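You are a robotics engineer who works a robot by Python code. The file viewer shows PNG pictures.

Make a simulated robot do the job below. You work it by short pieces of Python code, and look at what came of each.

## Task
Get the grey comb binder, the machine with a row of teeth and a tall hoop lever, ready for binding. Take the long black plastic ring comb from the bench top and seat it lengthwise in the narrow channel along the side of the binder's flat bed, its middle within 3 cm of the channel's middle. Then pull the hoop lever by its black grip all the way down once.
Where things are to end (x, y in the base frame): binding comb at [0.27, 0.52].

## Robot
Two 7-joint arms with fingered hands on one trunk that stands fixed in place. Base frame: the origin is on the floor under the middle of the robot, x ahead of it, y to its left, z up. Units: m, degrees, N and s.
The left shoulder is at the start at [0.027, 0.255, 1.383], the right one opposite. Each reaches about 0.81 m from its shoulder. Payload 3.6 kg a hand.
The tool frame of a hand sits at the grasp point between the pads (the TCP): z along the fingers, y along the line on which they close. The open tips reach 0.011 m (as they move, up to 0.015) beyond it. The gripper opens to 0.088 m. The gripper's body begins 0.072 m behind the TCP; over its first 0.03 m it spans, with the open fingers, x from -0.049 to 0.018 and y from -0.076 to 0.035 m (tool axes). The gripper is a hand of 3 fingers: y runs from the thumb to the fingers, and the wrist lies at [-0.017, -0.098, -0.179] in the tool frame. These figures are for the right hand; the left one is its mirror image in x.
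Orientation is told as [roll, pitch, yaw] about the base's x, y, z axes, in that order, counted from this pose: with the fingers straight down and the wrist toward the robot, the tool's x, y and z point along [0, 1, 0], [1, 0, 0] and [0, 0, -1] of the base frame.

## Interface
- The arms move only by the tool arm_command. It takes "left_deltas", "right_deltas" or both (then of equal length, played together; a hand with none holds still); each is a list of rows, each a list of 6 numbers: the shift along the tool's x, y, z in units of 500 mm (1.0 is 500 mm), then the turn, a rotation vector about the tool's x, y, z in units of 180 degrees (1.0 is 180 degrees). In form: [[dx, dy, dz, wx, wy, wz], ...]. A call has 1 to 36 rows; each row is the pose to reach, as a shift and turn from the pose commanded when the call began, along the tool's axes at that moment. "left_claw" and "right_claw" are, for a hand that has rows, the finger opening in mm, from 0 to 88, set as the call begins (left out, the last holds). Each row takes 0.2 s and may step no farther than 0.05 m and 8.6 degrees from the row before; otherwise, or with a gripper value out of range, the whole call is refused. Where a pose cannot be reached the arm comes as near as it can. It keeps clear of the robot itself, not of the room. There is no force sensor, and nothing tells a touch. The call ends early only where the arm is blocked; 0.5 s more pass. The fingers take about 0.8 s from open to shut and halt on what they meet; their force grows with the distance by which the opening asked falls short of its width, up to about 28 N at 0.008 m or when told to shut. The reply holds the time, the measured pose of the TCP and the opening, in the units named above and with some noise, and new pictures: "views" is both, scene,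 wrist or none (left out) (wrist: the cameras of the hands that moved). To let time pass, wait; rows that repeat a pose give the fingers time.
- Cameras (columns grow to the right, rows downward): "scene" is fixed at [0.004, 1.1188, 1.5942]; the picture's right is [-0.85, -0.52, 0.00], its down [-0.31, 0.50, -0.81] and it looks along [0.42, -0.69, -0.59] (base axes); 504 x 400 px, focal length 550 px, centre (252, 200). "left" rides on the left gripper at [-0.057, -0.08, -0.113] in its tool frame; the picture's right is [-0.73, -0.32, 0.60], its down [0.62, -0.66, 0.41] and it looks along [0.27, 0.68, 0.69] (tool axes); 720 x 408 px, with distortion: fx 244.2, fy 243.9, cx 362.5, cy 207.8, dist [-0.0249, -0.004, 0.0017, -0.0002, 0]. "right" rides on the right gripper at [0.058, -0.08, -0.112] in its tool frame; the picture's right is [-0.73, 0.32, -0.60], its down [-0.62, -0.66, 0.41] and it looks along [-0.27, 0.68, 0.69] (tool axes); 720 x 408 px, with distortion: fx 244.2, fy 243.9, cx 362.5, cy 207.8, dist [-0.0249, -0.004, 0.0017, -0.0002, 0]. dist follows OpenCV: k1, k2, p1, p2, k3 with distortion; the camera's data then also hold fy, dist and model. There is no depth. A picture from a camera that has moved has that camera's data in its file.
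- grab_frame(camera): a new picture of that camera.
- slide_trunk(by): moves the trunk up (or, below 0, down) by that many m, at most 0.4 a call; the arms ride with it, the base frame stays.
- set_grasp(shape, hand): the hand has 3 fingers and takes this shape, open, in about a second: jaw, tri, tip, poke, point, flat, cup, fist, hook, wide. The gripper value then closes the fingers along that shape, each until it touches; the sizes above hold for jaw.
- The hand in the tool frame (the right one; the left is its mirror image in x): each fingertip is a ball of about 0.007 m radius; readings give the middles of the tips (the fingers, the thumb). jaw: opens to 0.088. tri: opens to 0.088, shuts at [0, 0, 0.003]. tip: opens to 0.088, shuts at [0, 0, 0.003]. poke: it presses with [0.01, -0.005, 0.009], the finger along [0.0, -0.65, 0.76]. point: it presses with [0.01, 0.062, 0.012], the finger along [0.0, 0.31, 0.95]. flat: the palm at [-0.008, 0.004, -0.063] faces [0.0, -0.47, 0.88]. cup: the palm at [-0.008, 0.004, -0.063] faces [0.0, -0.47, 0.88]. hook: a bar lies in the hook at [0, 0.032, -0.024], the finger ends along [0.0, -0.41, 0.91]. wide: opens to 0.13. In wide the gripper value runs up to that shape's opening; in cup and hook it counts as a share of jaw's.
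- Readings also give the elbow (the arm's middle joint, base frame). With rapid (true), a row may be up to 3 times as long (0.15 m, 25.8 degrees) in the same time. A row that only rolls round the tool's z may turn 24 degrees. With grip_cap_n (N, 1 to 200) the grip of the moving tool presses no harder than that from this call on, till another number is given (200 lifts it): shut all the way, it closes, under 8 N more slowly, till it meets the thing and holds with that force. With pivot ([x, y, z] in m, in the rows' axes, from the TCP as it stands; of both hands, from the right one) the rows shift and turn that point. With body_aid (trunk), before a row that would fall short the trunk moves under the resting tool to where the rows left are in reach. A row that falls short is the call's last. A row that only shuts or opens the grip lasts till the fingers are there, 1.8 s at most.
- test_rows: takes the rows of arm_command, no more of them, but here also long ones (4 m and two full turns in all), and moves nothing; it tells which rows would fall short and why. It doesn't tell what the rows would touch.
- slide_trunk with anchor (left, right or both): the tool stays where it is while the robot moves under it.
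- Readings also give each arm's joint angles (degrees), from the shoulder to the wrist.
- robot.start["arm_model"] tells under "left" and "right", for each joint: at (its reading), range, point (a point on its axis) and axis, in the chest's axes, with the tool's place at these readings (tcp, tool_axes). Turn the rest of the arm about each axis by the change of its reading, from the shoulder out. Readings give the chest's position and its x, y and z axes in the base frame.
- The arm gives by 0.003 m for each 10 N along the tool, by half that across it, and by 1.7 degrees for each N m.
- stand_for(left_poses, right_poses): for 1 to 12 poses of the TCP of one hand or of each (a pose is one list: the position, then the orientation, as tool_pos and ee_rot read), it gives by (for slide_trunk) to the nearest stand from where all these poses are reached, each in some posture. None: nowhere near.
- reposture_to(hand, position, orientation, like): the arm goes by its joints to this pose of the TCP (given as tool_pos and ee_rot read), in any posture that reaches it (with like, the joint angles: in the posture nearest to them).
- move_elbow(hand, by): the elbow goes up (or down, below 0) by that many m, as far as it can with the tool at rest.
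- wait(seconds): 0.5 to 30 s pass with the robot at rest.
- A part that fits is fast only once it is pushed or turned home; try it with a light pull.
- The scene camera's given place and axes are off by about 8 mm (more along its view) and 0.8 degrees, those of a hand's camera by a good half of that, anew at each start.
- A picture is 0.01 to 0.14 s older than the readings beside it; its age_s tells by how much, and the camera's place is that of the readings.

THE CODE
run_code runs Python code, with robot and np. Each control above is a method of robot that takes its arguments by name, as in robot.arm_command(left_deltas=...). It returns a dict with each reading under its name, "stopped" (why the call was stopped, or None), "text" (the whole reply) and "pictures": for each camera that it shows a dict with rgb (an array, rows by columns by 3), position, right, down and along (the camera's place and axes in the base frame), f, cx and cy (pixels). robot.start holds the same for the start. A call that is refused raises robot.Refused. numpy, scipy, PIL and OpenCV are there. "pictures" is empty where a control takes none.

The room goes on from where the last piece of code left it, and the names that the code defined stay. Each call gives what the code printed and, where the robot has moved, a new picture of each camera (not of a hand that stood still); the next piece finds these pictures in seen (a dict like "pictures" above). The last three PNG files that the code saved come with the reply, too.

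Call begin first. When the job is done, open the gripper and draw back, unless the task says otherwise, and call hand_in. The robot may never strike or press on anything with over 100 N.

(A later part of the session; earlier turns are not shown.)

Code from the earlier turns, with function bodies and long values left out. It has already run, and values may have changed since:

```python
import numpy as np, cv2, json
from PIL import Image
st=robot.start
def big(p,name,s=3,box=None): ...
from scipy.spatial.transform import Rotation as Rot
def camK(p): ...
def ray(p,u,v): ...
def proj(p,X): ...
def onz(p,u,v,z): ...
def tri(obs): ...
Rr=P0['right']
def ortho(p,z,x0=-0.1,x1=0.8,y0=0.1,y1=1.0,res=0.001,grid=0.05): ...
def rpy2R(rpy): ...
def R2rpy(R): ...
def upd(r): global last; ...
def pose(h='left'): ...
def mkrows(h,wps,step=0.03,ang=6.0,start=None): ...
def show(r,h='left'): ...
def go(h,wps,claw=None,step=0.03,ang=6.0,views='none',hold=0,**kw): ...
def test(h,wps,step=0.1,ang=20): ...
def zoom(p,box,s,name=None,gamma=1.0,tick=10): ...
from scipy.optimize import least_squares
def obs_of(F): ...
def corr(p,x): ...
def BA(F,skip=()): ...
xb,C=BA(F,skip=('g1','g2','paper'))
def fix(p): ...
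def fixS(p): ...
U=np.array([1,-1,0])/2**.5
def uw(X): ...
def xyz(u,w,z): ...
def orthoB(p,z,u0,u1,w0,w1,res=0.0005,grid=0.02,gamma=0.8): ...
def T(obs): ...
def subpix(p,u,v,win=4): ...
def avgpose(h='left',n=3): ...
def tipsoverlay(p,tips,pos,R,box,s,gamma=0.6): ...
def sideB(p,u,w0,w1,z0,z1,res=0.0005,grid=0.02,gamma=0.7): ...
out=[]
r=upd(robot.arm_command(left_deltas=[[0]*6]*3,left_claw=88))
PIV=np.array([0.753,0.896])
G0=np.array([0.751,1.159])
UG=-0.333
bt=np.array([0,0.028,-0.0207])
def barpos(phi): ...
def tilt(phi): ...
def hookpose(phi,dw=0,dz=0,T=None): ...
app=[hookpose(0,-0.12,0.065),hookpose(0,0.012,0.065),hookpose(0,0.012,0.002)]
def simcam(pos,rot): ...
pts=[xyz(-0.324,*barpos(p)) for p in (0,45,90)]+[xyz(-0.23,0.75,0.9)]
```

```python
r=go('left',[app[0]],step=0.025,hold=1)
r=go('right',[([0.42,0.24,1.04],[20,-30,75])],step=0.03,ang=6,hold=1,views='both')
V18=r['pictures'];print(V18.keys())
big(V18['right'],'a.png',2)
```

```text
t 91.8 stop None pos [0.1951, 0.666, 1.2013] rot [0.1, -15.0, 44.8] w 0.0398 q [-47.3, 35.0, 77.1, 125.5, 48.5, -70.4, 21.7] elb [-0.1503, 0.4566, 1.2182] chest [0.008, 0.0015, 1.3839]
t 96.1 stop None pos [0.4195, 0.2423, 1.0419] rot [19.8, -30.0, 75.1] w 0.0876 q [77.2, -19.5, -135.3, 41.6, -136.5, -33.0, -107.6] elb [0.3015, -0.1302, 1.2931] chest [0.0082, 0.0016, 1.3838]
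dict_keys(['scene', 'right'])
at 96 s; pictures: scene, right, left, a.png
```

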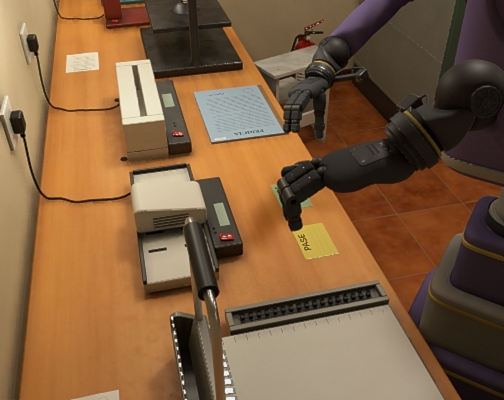

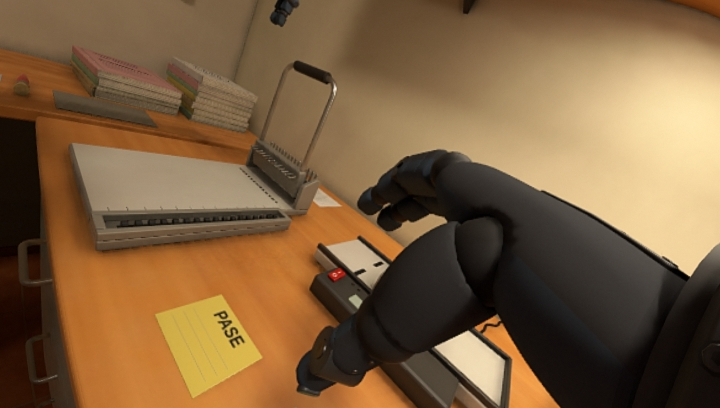

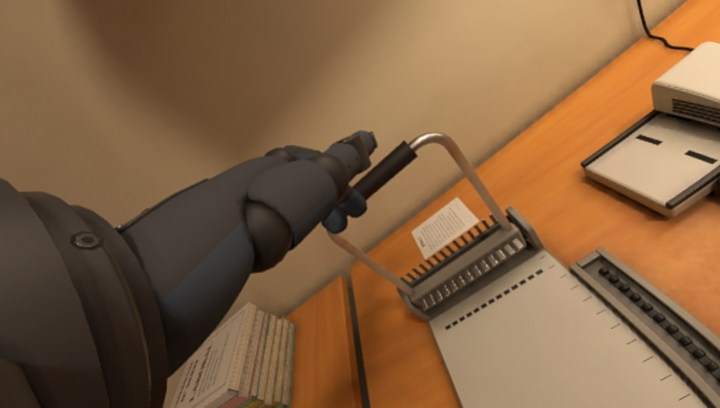

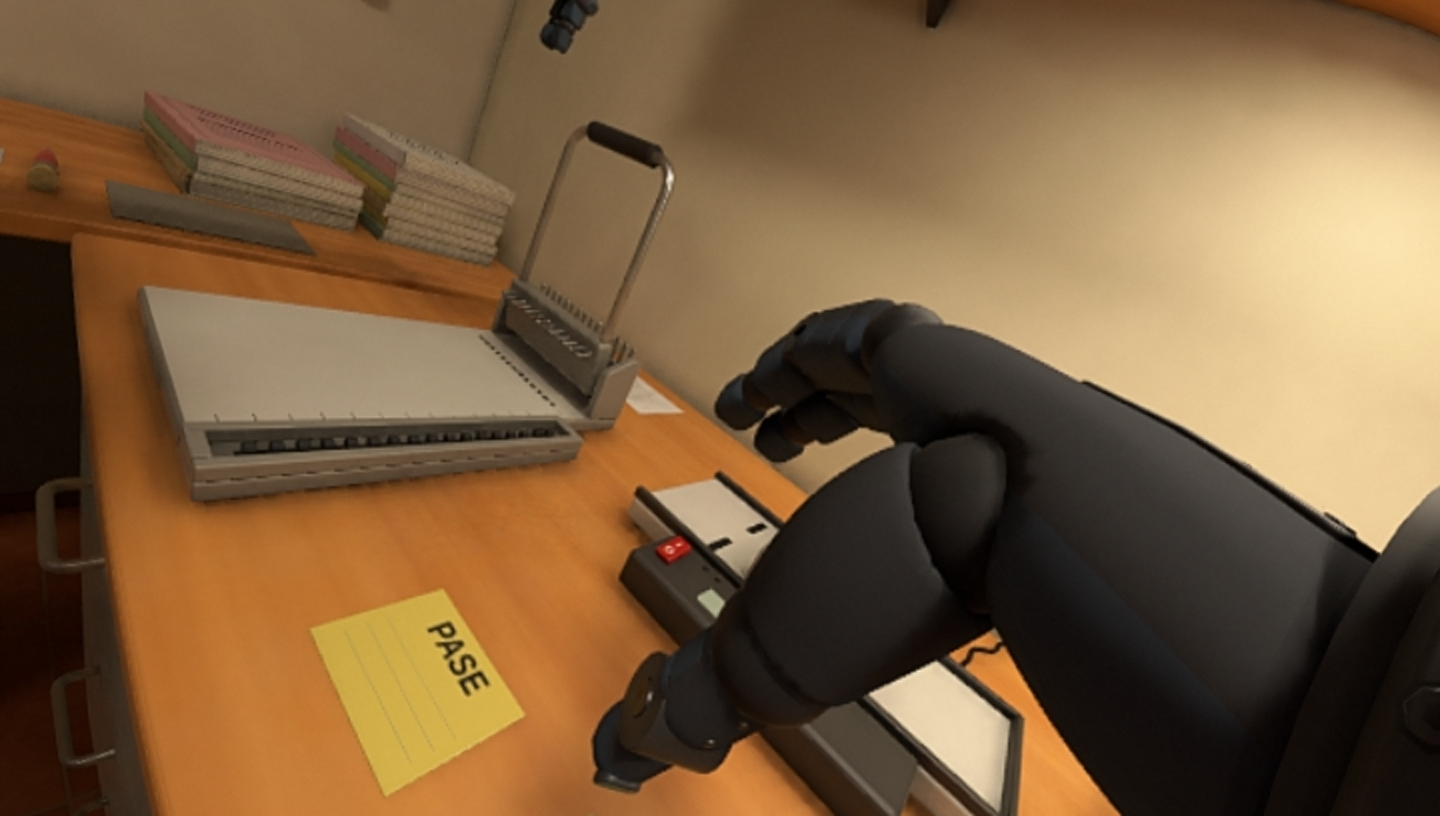

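```python
V18L=seen['left'];C['V18']=fix(V18L)
g1=T([('V2',349,9),('V3',160.5,73),('L0',277.5,389.5),('V18',409,149.5)])
kn=[([0.3334,0.3888,0.8449],(444,588)),([0.4043,0.3187,0.8452],(525,715)),([0.3549,0.2695,0.8454],(387,796)),([0.2843,0.3396,0.845],(310,629)),
([0.579,0.5418,0.8755],(756,528)),([0.5294,0.4923,0.8744],(721,544)),([0.4786,0.4495,0.885],(674,547)),([0.384,0.5996,0.8723],(582,435)),([0.3656,0.6938,0.9525],(607,337)),([0.2352,0.8272,0.9501],(523,281)),(list(g1),(657,157)),([0.264,0.7956,1.1595],(592,129))]
def reg(p,kn):
    def f(x): 
        q=corr(p,x);return np.r_[np.concatenate([proj(q,X)[0]-(np.array(uv)/2-.5) for X,uv in kn])/0.7,x[:3]/0.005,x[3:]/0.01]
    s=least_squares(f,np.zeros(6),loss='soft_l1');print(s.x,np.round(s.fun[:-6]*0.7,1));return s.x
xr=reg(V18['right'],kn)
def fixR(p): return corr(p,xr)
C['R18']=fixR(V18['right'])
Image.fromarray(np.hstack([sideB(C[v],-0.226,0.70,0.82,0.83,1.0,res=0.0003,grid=0.01) for v in ['R18','V18','V16']])).save('a.png')
zoom(V18L,(380,180,600,340),6,'b.png',0.7);
avgpose()
r=go('left',[app[1]],step=0.02,hold=1,views='both')
V19=r['pictures'];V19['right']=robot.grab_frame(camera='right')['pictures']['right']
Image.fromarray(np.hstack([zoom(V19['scene'],(140,150,300,320),5,None,0.7),zoom(V19['right'],(240,0,400,170),5,None,0.7)])).save('c.png')
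```

```text
[0.3427 0.7216 1.1584] uw [-0.268   0.7526  1.1584] [0.0009 0.0008 0.0006 0.0005]
[ 0.0006 -0.0021  0.0085 -0.0053  0.003  -0.0073] [-0.5  0.6  0.6 -0.1 -0.4 -0.5  0.1 -0.1  1.1 -0.5 -0.5 -0.2  0.4  0.6
  0.5  2.3 -1.5  2.2 -0.6 -0.6 -0.3 -0.3  1.8  0.1]
avg uw [-0.3317  0.6087  1.2   ] rpy [  0.1 -15.   44.8] tips [[-0.0104, 0.0379, -0.0019], [0.0095, 0.038, -0.0016], [-0.0419, 0.0411, -0.0354]] w 0.0398 chest [0.0082, 0.0017, 1.3838] [0.0189, 0.0018, 0.9998]
t 99.6 stop None pos [0.2878, 0.7624, 1.1975] rot [0.1, -15.0, 44.8] w 0.0398 q [-38.1, 55.8, 64.5, 96.4, 47.7, -61.3, 20.0] elb [-0.0592, 0.5295, 1.2579] chest [0.0085, 0.002, 1.3838]
at 100 s; pictures: scene, left, a.png, b.png, c.png
```

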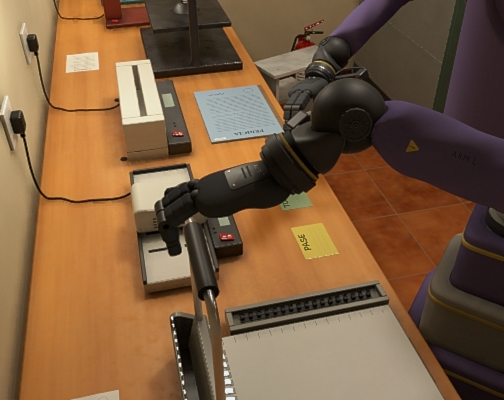

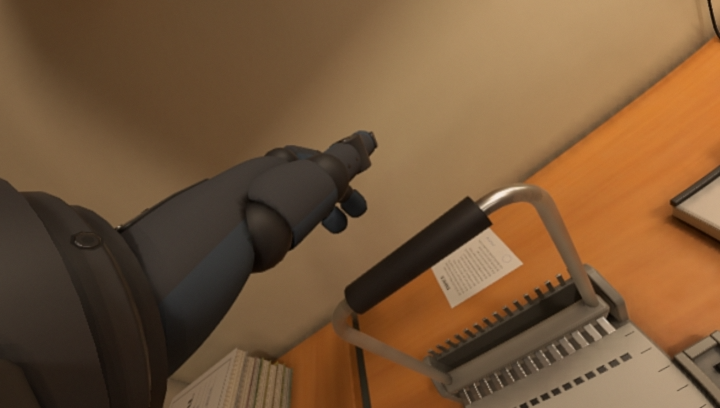

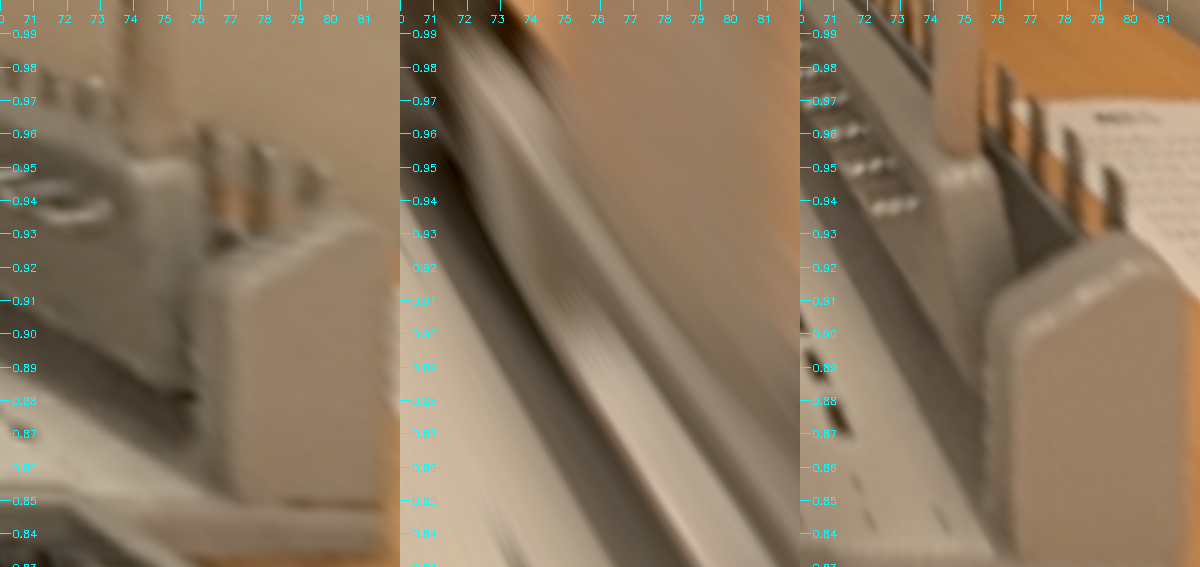

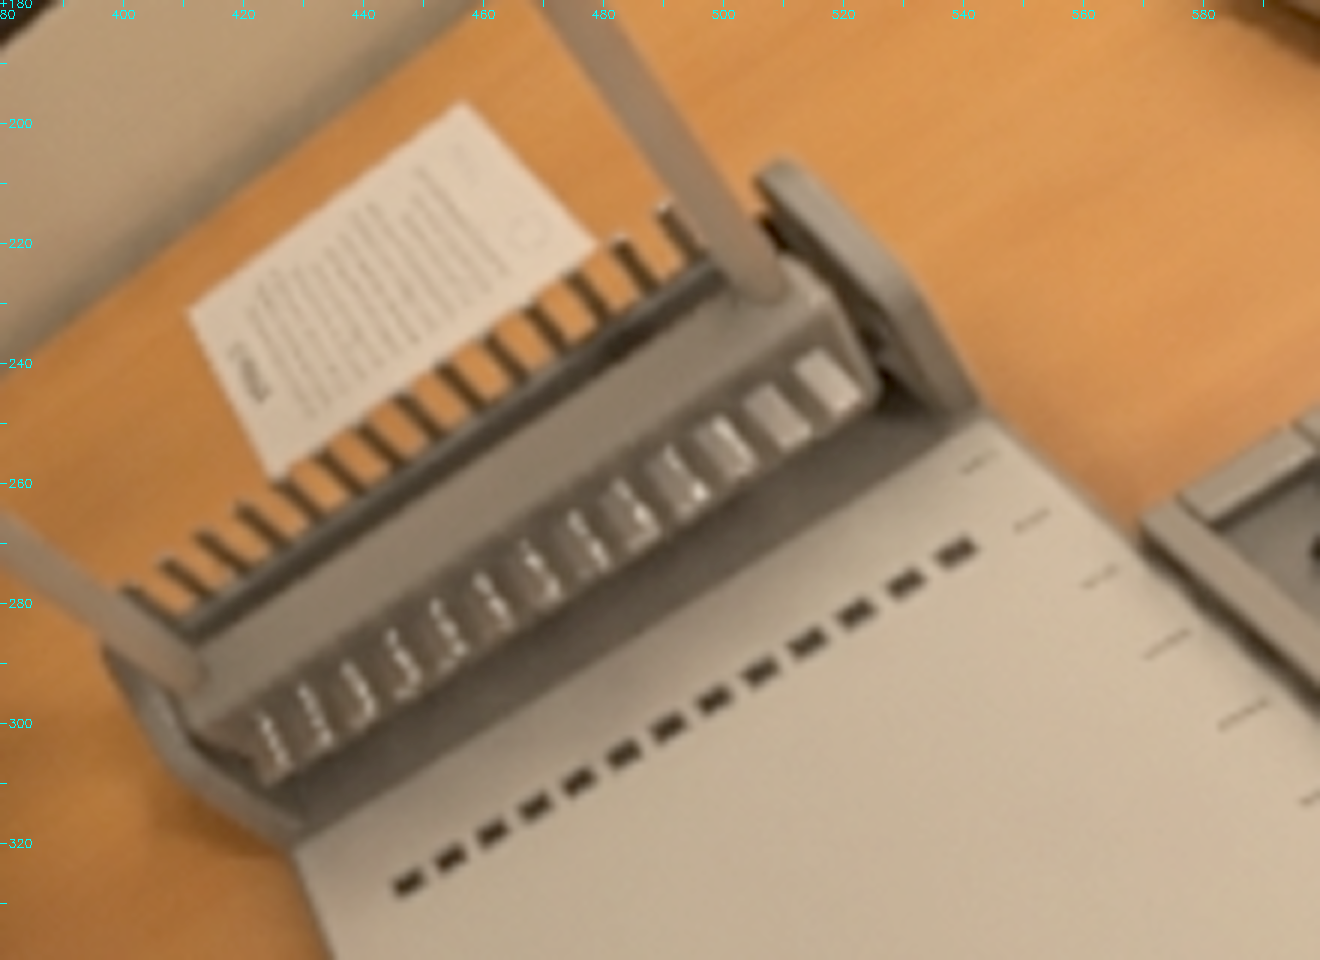

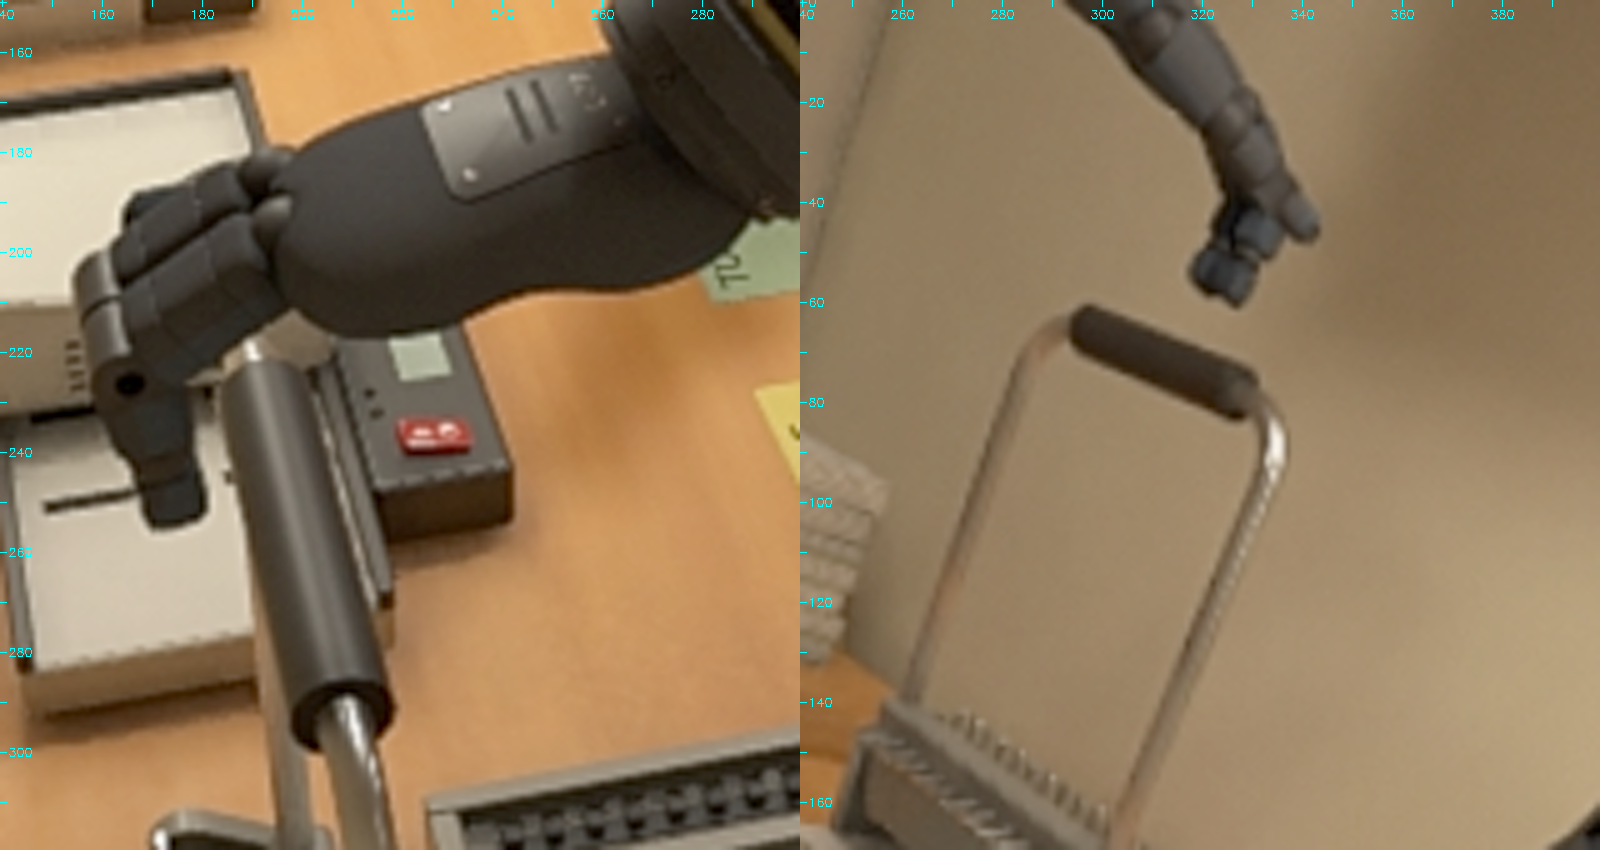

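```python
PIV=np.array([0.762,0.891])
avgpose()
cmd=list(pose())
def gocmd(wps,step=0.012,ang=3,hold=1,claw=None,**kw):
    global cmd
    rows=mkrows('left',wps,step,ang,start=tuple(cmd));rows+=[rows[-1]]*hold
    a={'left_deltas':rows,'views':'both'}
    if claw is not None:a['left_claw']=claw
    r=upd(robot.arm_command(**a,**kw));show(r)
    p,R=pose();cmd=[np.array(wps[-1][0]),wps[-1][1]]
    print(' err uw',uw(p-cmd[0]),'rot err',np.degrees(Rot.from_matrix(cmd[1].T@R).as_rotvec()).round(1),'bar',uw(p+R@bt),'tips',r['left_fingertips'])
    if r['stopped']: print(r['text'])
    V=r['pictures'];V['right']=robot.grab_frame(camera='right')['pictures']['right'];V['pose']=(p,R)
    return V
V20=gocmd([hookpose(0,0.013,0.006)])
Image.fromarray(np.hstack([zoom(V20['scene'],(140,170,300,340),5,None,0.7),zoom(V20['right'],(240,0,400,170),5,None,0.7)])).save('c.png')
zoom(V20['left'],(240,80,540,320),4,'a.png',0.7);
```

```text
avg uw [-0.3356  0.7428  1.1971] rpy [  0.1 -15.   44.8] tips [[-0.0104, 0.0379, -0.0019], [0.0095, 0.038, -0.0016], [-0.0419, 0.0411, -0.0354]] w 0.0398 chest [0.0088, 0.0032, 1.3823] [0.0192, 0.0021, 0.9998]
t 102.5 stop None pos [0.2883, 0.7584, 1.1363] rot [0.3, -15.0, 45.3] w 0.0398 q [-37.1, 52.2, 56.2, 94.9, 43.0, -53.2, 22.8] elb [-0.066, 0.515, 1.2403] chest [0.0088, 0.0031, 1.3821]
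 err uw [ 0.0006 -0.0022 -0.0015] rot err [ 0.   0.4 -0.3] bar [-0.3324  0.7618  1.1635] tips [[-0.0104, 0.0379, -0.0019], [0.0095, 0.038, -0.0016], [-0.0419, 0.0411, -0.0354]]
at 103 s; pictures: scene, left, c.png, a.png
```

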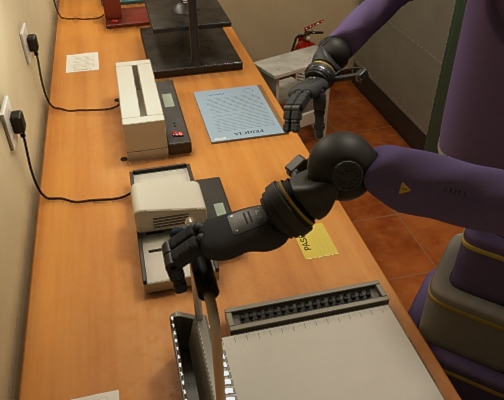

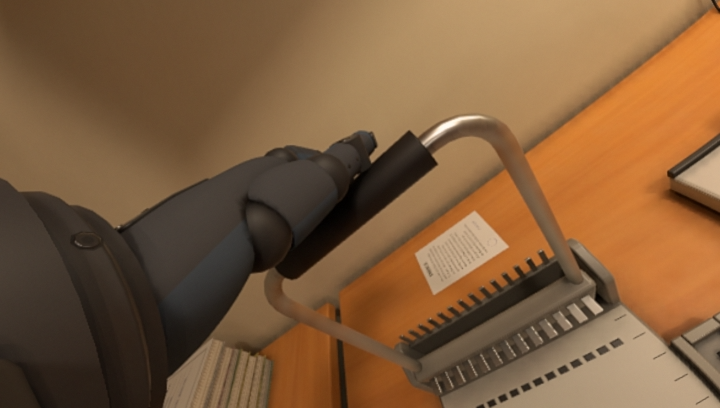

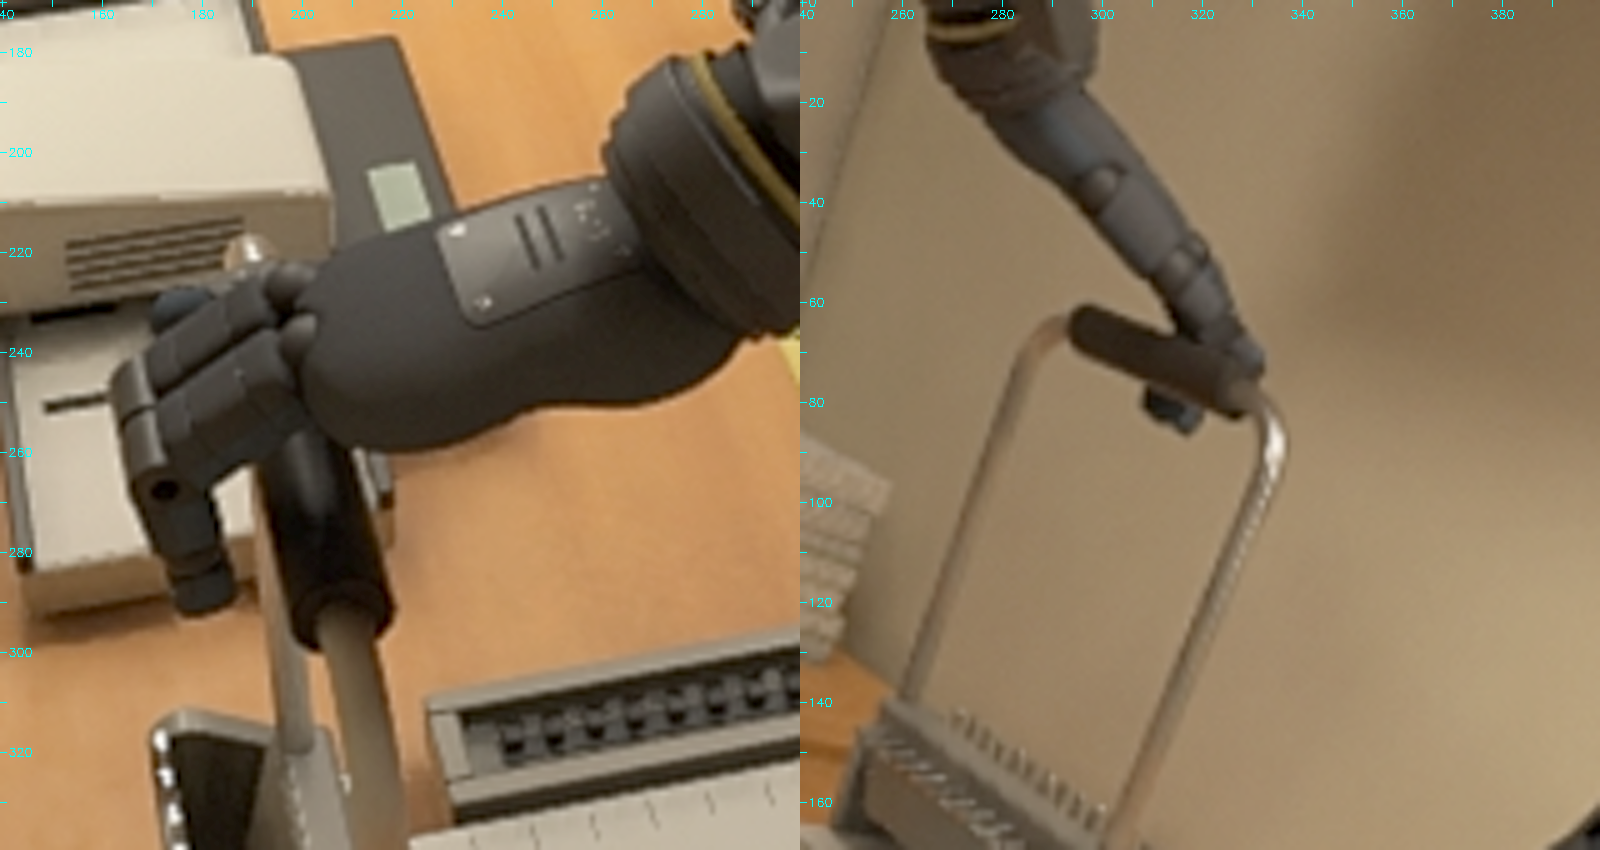

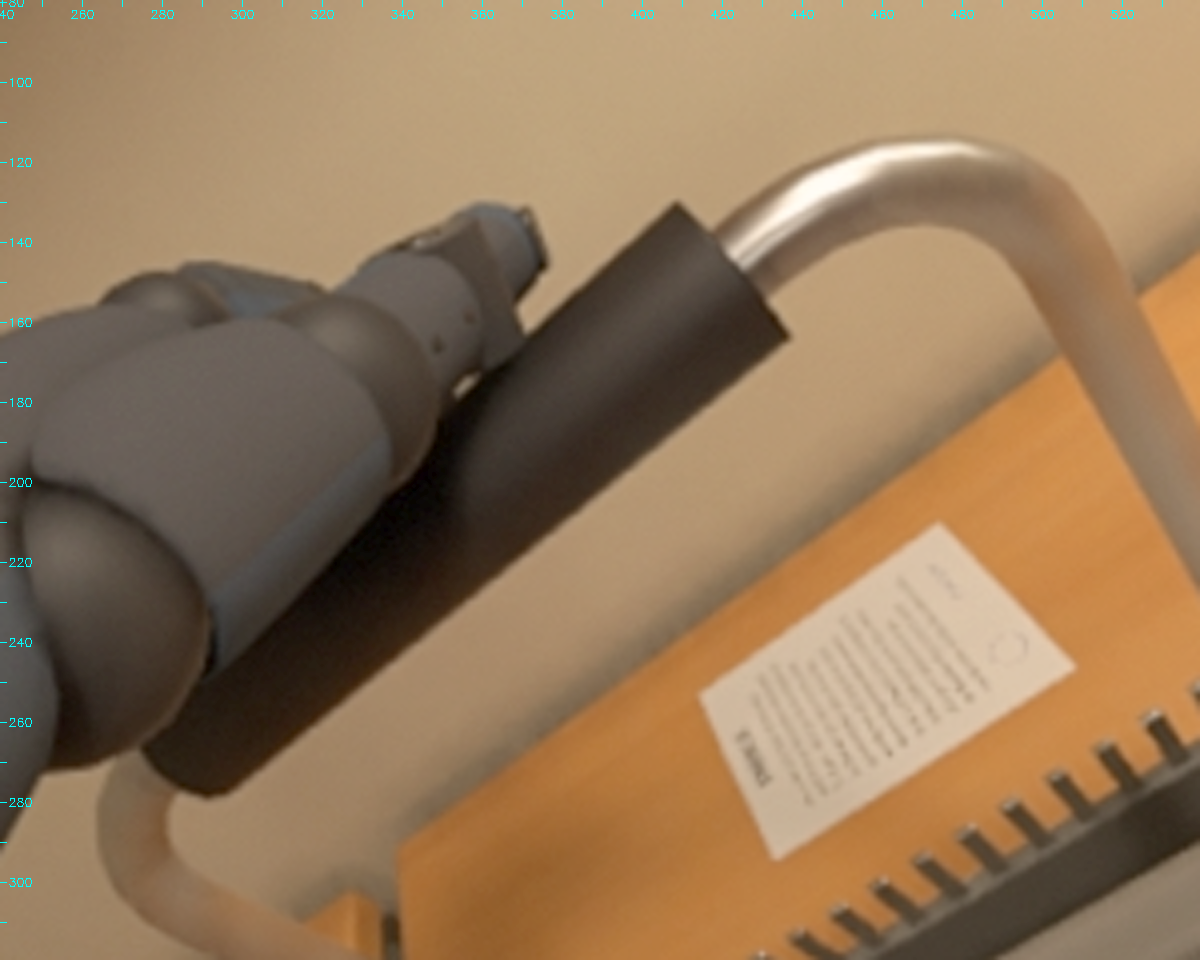

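```python
def onu(p,a,b,u):
    c,r=ray(p,a,b);return c+r*(u-c@U)/(r@U)
def look(V,name='c.png'):
    a=sideB(fixR(V['right']),-0.232,0.40,0.84,0.83,1.2,res=0.0005,grid=0.02)
    b=sideB(fixR(V['right']),-0.268,0.40,0.84,0.83,1.2,res=0.0005,grid=0.02)
    for im in (b,):
        for ph in range(0,101,10):
            q=barpos(ph);cv2.circle(im,(int((q[0]-0.40)/0.0005),int((1.2-q[1])/0.0005)),2,(0,255,0),-1)
    Image.fromarray(np.hstack([a,b])).save(name)
V21=gocmd([hookpose(0,0.0,0.004)]+[hookpose(p,0,0.003) for p in (5,10,15,20)],step=0.008)
look(V21)
zoom(V21['left'],(240,80,640,400),3,'a.png',0.7);
```

```text
t 106.0 stop None pos [0.2162, 0.686, 1.1115] rot [-0.1, -20.8, 45.3] w 0.0398 q [-44.2, 30.1, 61.3, 116.6, 35.4, -49.1, 22.5] elb [-0.1468, 0.4317, 1.1879] chest [0.0094, 0.002, 1.3821]
 err uw [ 0.0008 -0.0031 -0.0014] rot err [-0.2  0.  -0.3] bar [-0.3323  0.6568  1.1408] tips [[-0.0104, 0.0379, -0.0019], [0.0095, 0.038, -0.0016], [-0.0437, 0.0404, -0.0347]]
at 106 s; pictures: scene, left, c.png, a.png
```

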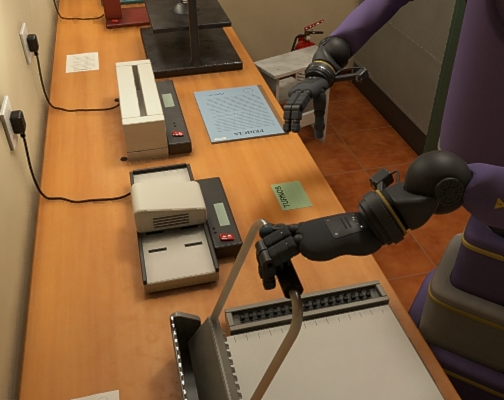

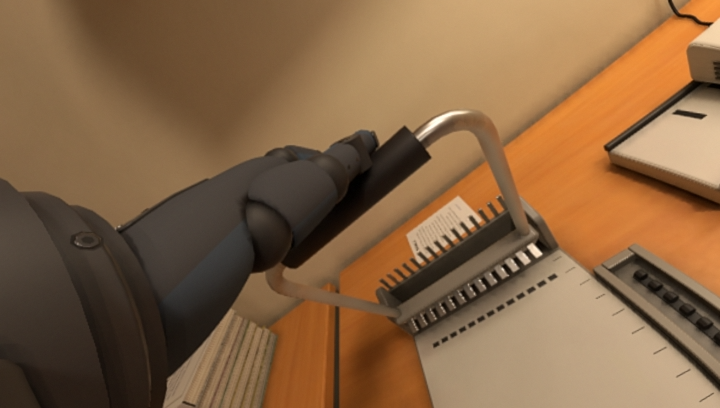

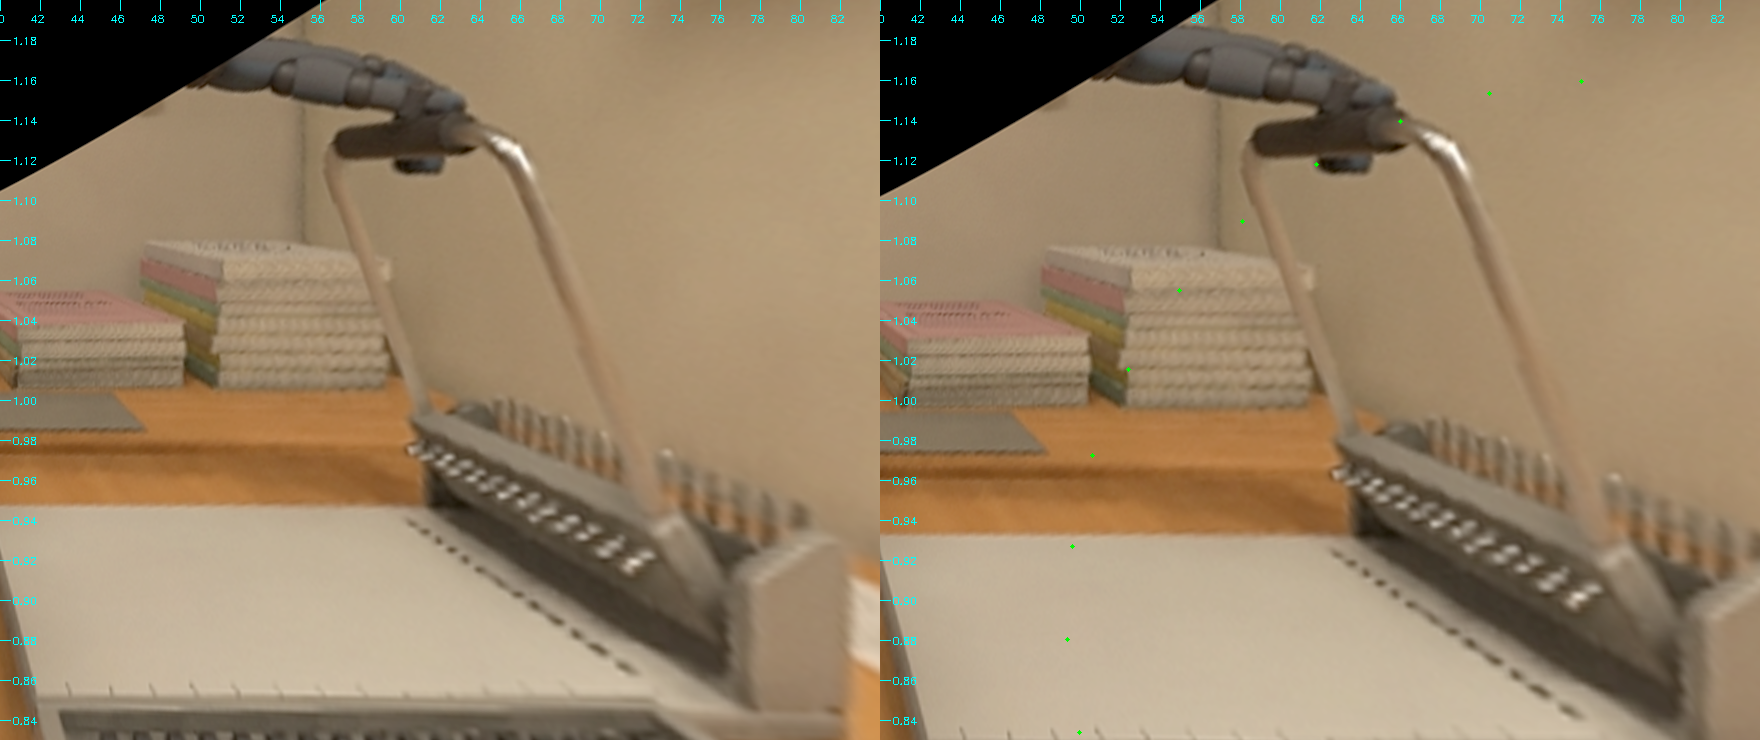

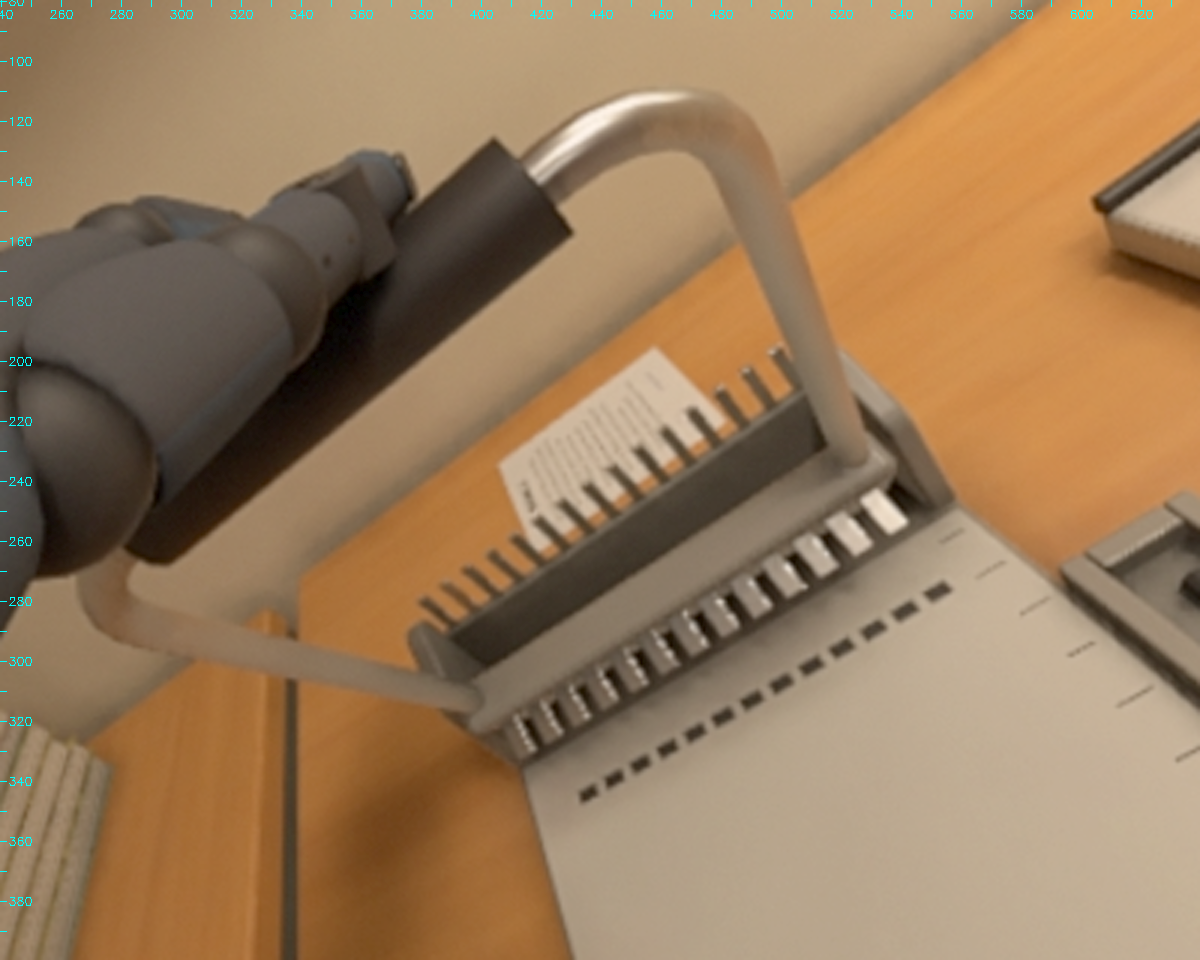

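```python
p,R=V21['pose'];bt=R.T@(xyz(p@U,0.653,1.136)-p);bt[0]=0;print(bt)
V22=gocmd([hookpose(p) for p in (25,30,35,40,45,50)],step=0.012)
look(V22)
zoom(V22['left'],(240,80,640,400),3,'a.png',0.7);
```

```text
[ 0.      0.0228 -0.0176]
t 109.1 stop None pos [0.1449, 0.6129, 1.0269] rot [0.1, -28.9, 45.2] w 0.0399 q [-49.1, 4.8, 52.4, 120.5, 26.1, -22.2, 15.0] elb [-0.201, 0.3047, 1.1673] chest [0.0097, 0.0008, 1.3825]
 err uw [ 0.0021 -0.0023 -0.0016] rot err [-0.   0.2 -0.2] bar [-0.3309  0.5473  1.0533] tips [[-0.0104, 0.0379, -0.0019], [0.0095, 0.038, -0.0016], [-0.0437, 0.0404, -0.0347]]
at 109 s; pictures: scene, left, c.png, a.png
```

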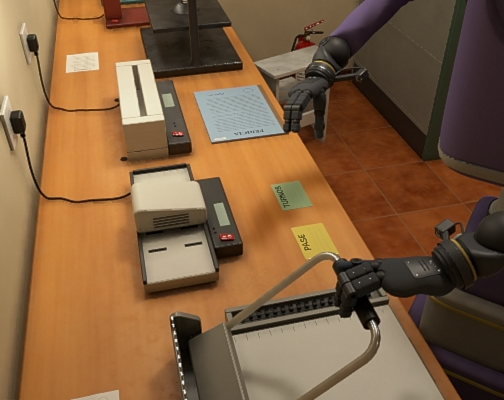

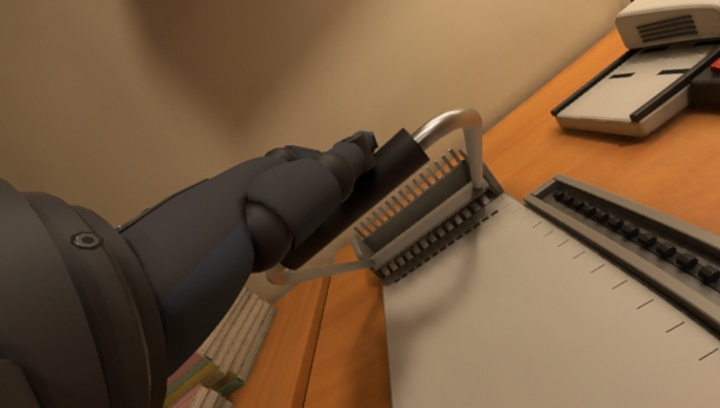

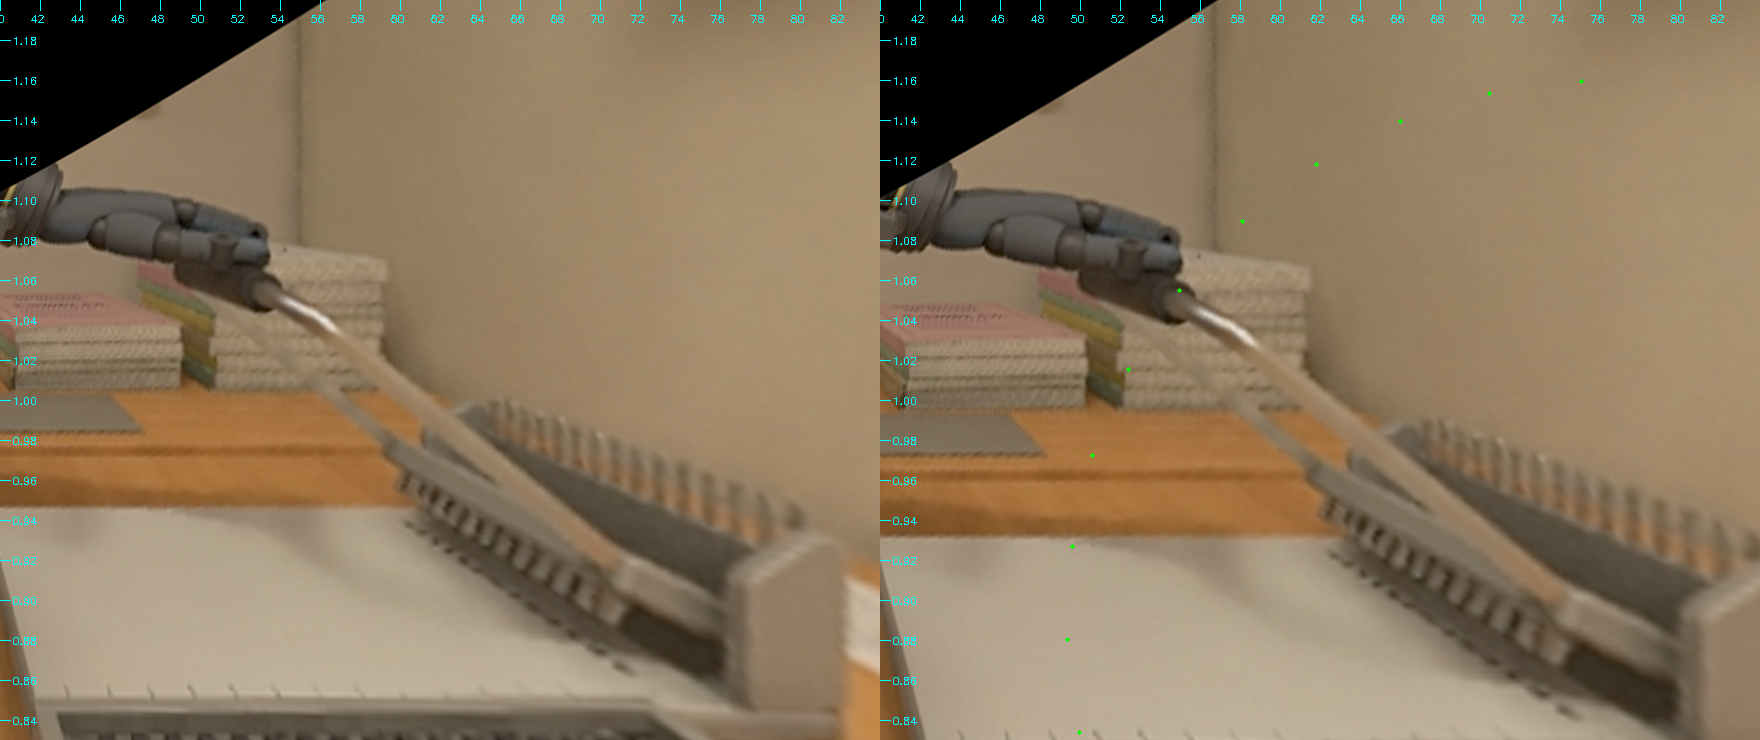

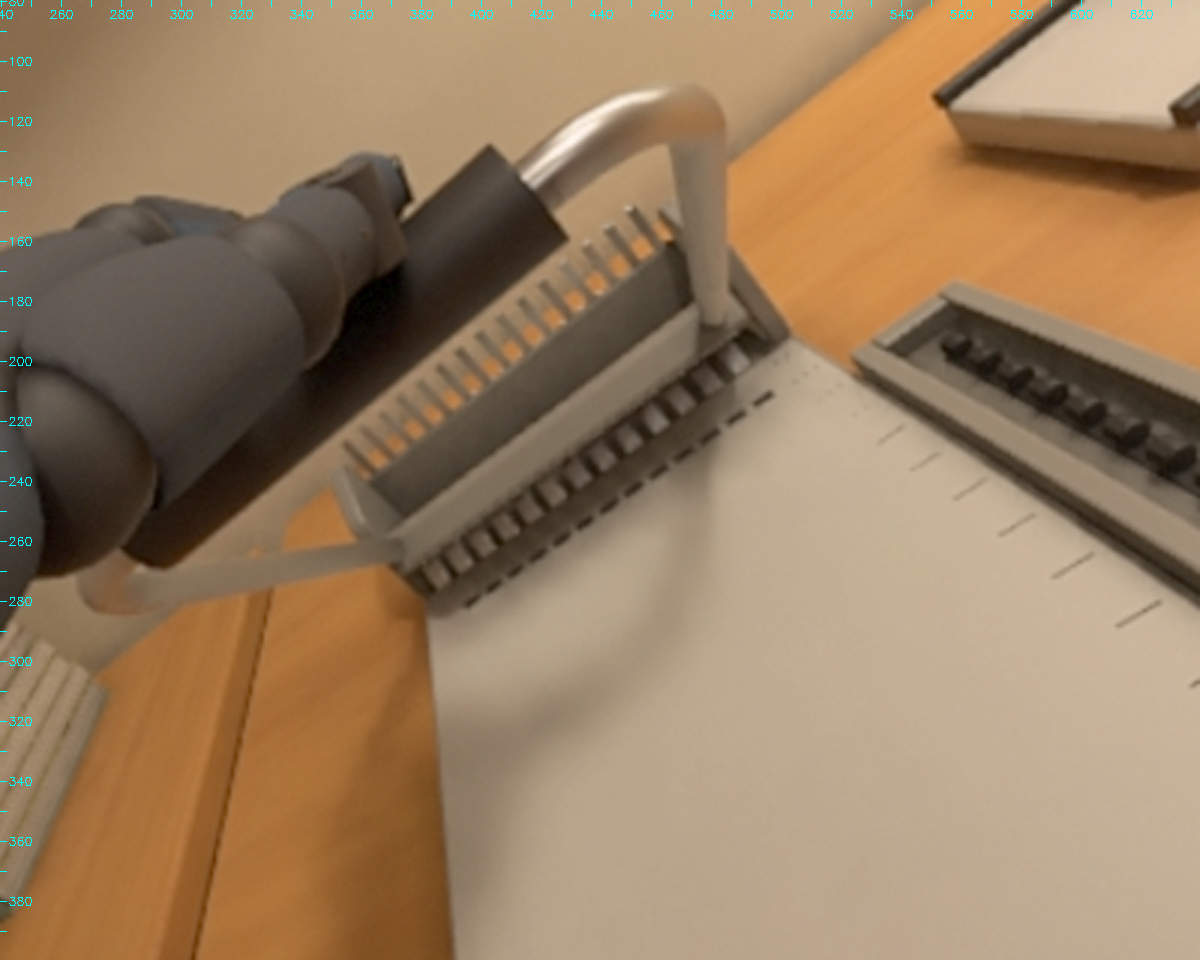

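```python
V23=gocmd([hookpose(p) for p in (55,60,65,70)],step=0.012)
look(V23)
zoom(V23['left'],(240,80,640,400),3,'a.png',0.7);
```

```text
t 111.0 stop None pos [0.1174, 0.5862, 0.9446] rot [0.2, -34.1, 45.1] w 0.0399 q [-48.1, -1.0, 43.8, 106.1, 23.0, 1.9, 10.0] elb [-0.1935, 0.2709, 1.1633] chest [0.0101, 0.0013, 1.3824]
 err uw [ 0.0015 -0.     -0.0004] rot err [ 0.3  0.3 -0.1] bar [-0.3314  0.5065  0.9719] tips [[-0.0104, 0.0379, -0.0019], [0.0095, 0.038, -0.0016], [-0.0423, 0.0405, -0.0349]]
at 111 s; pictures: scene, left, c.png, a.png
```

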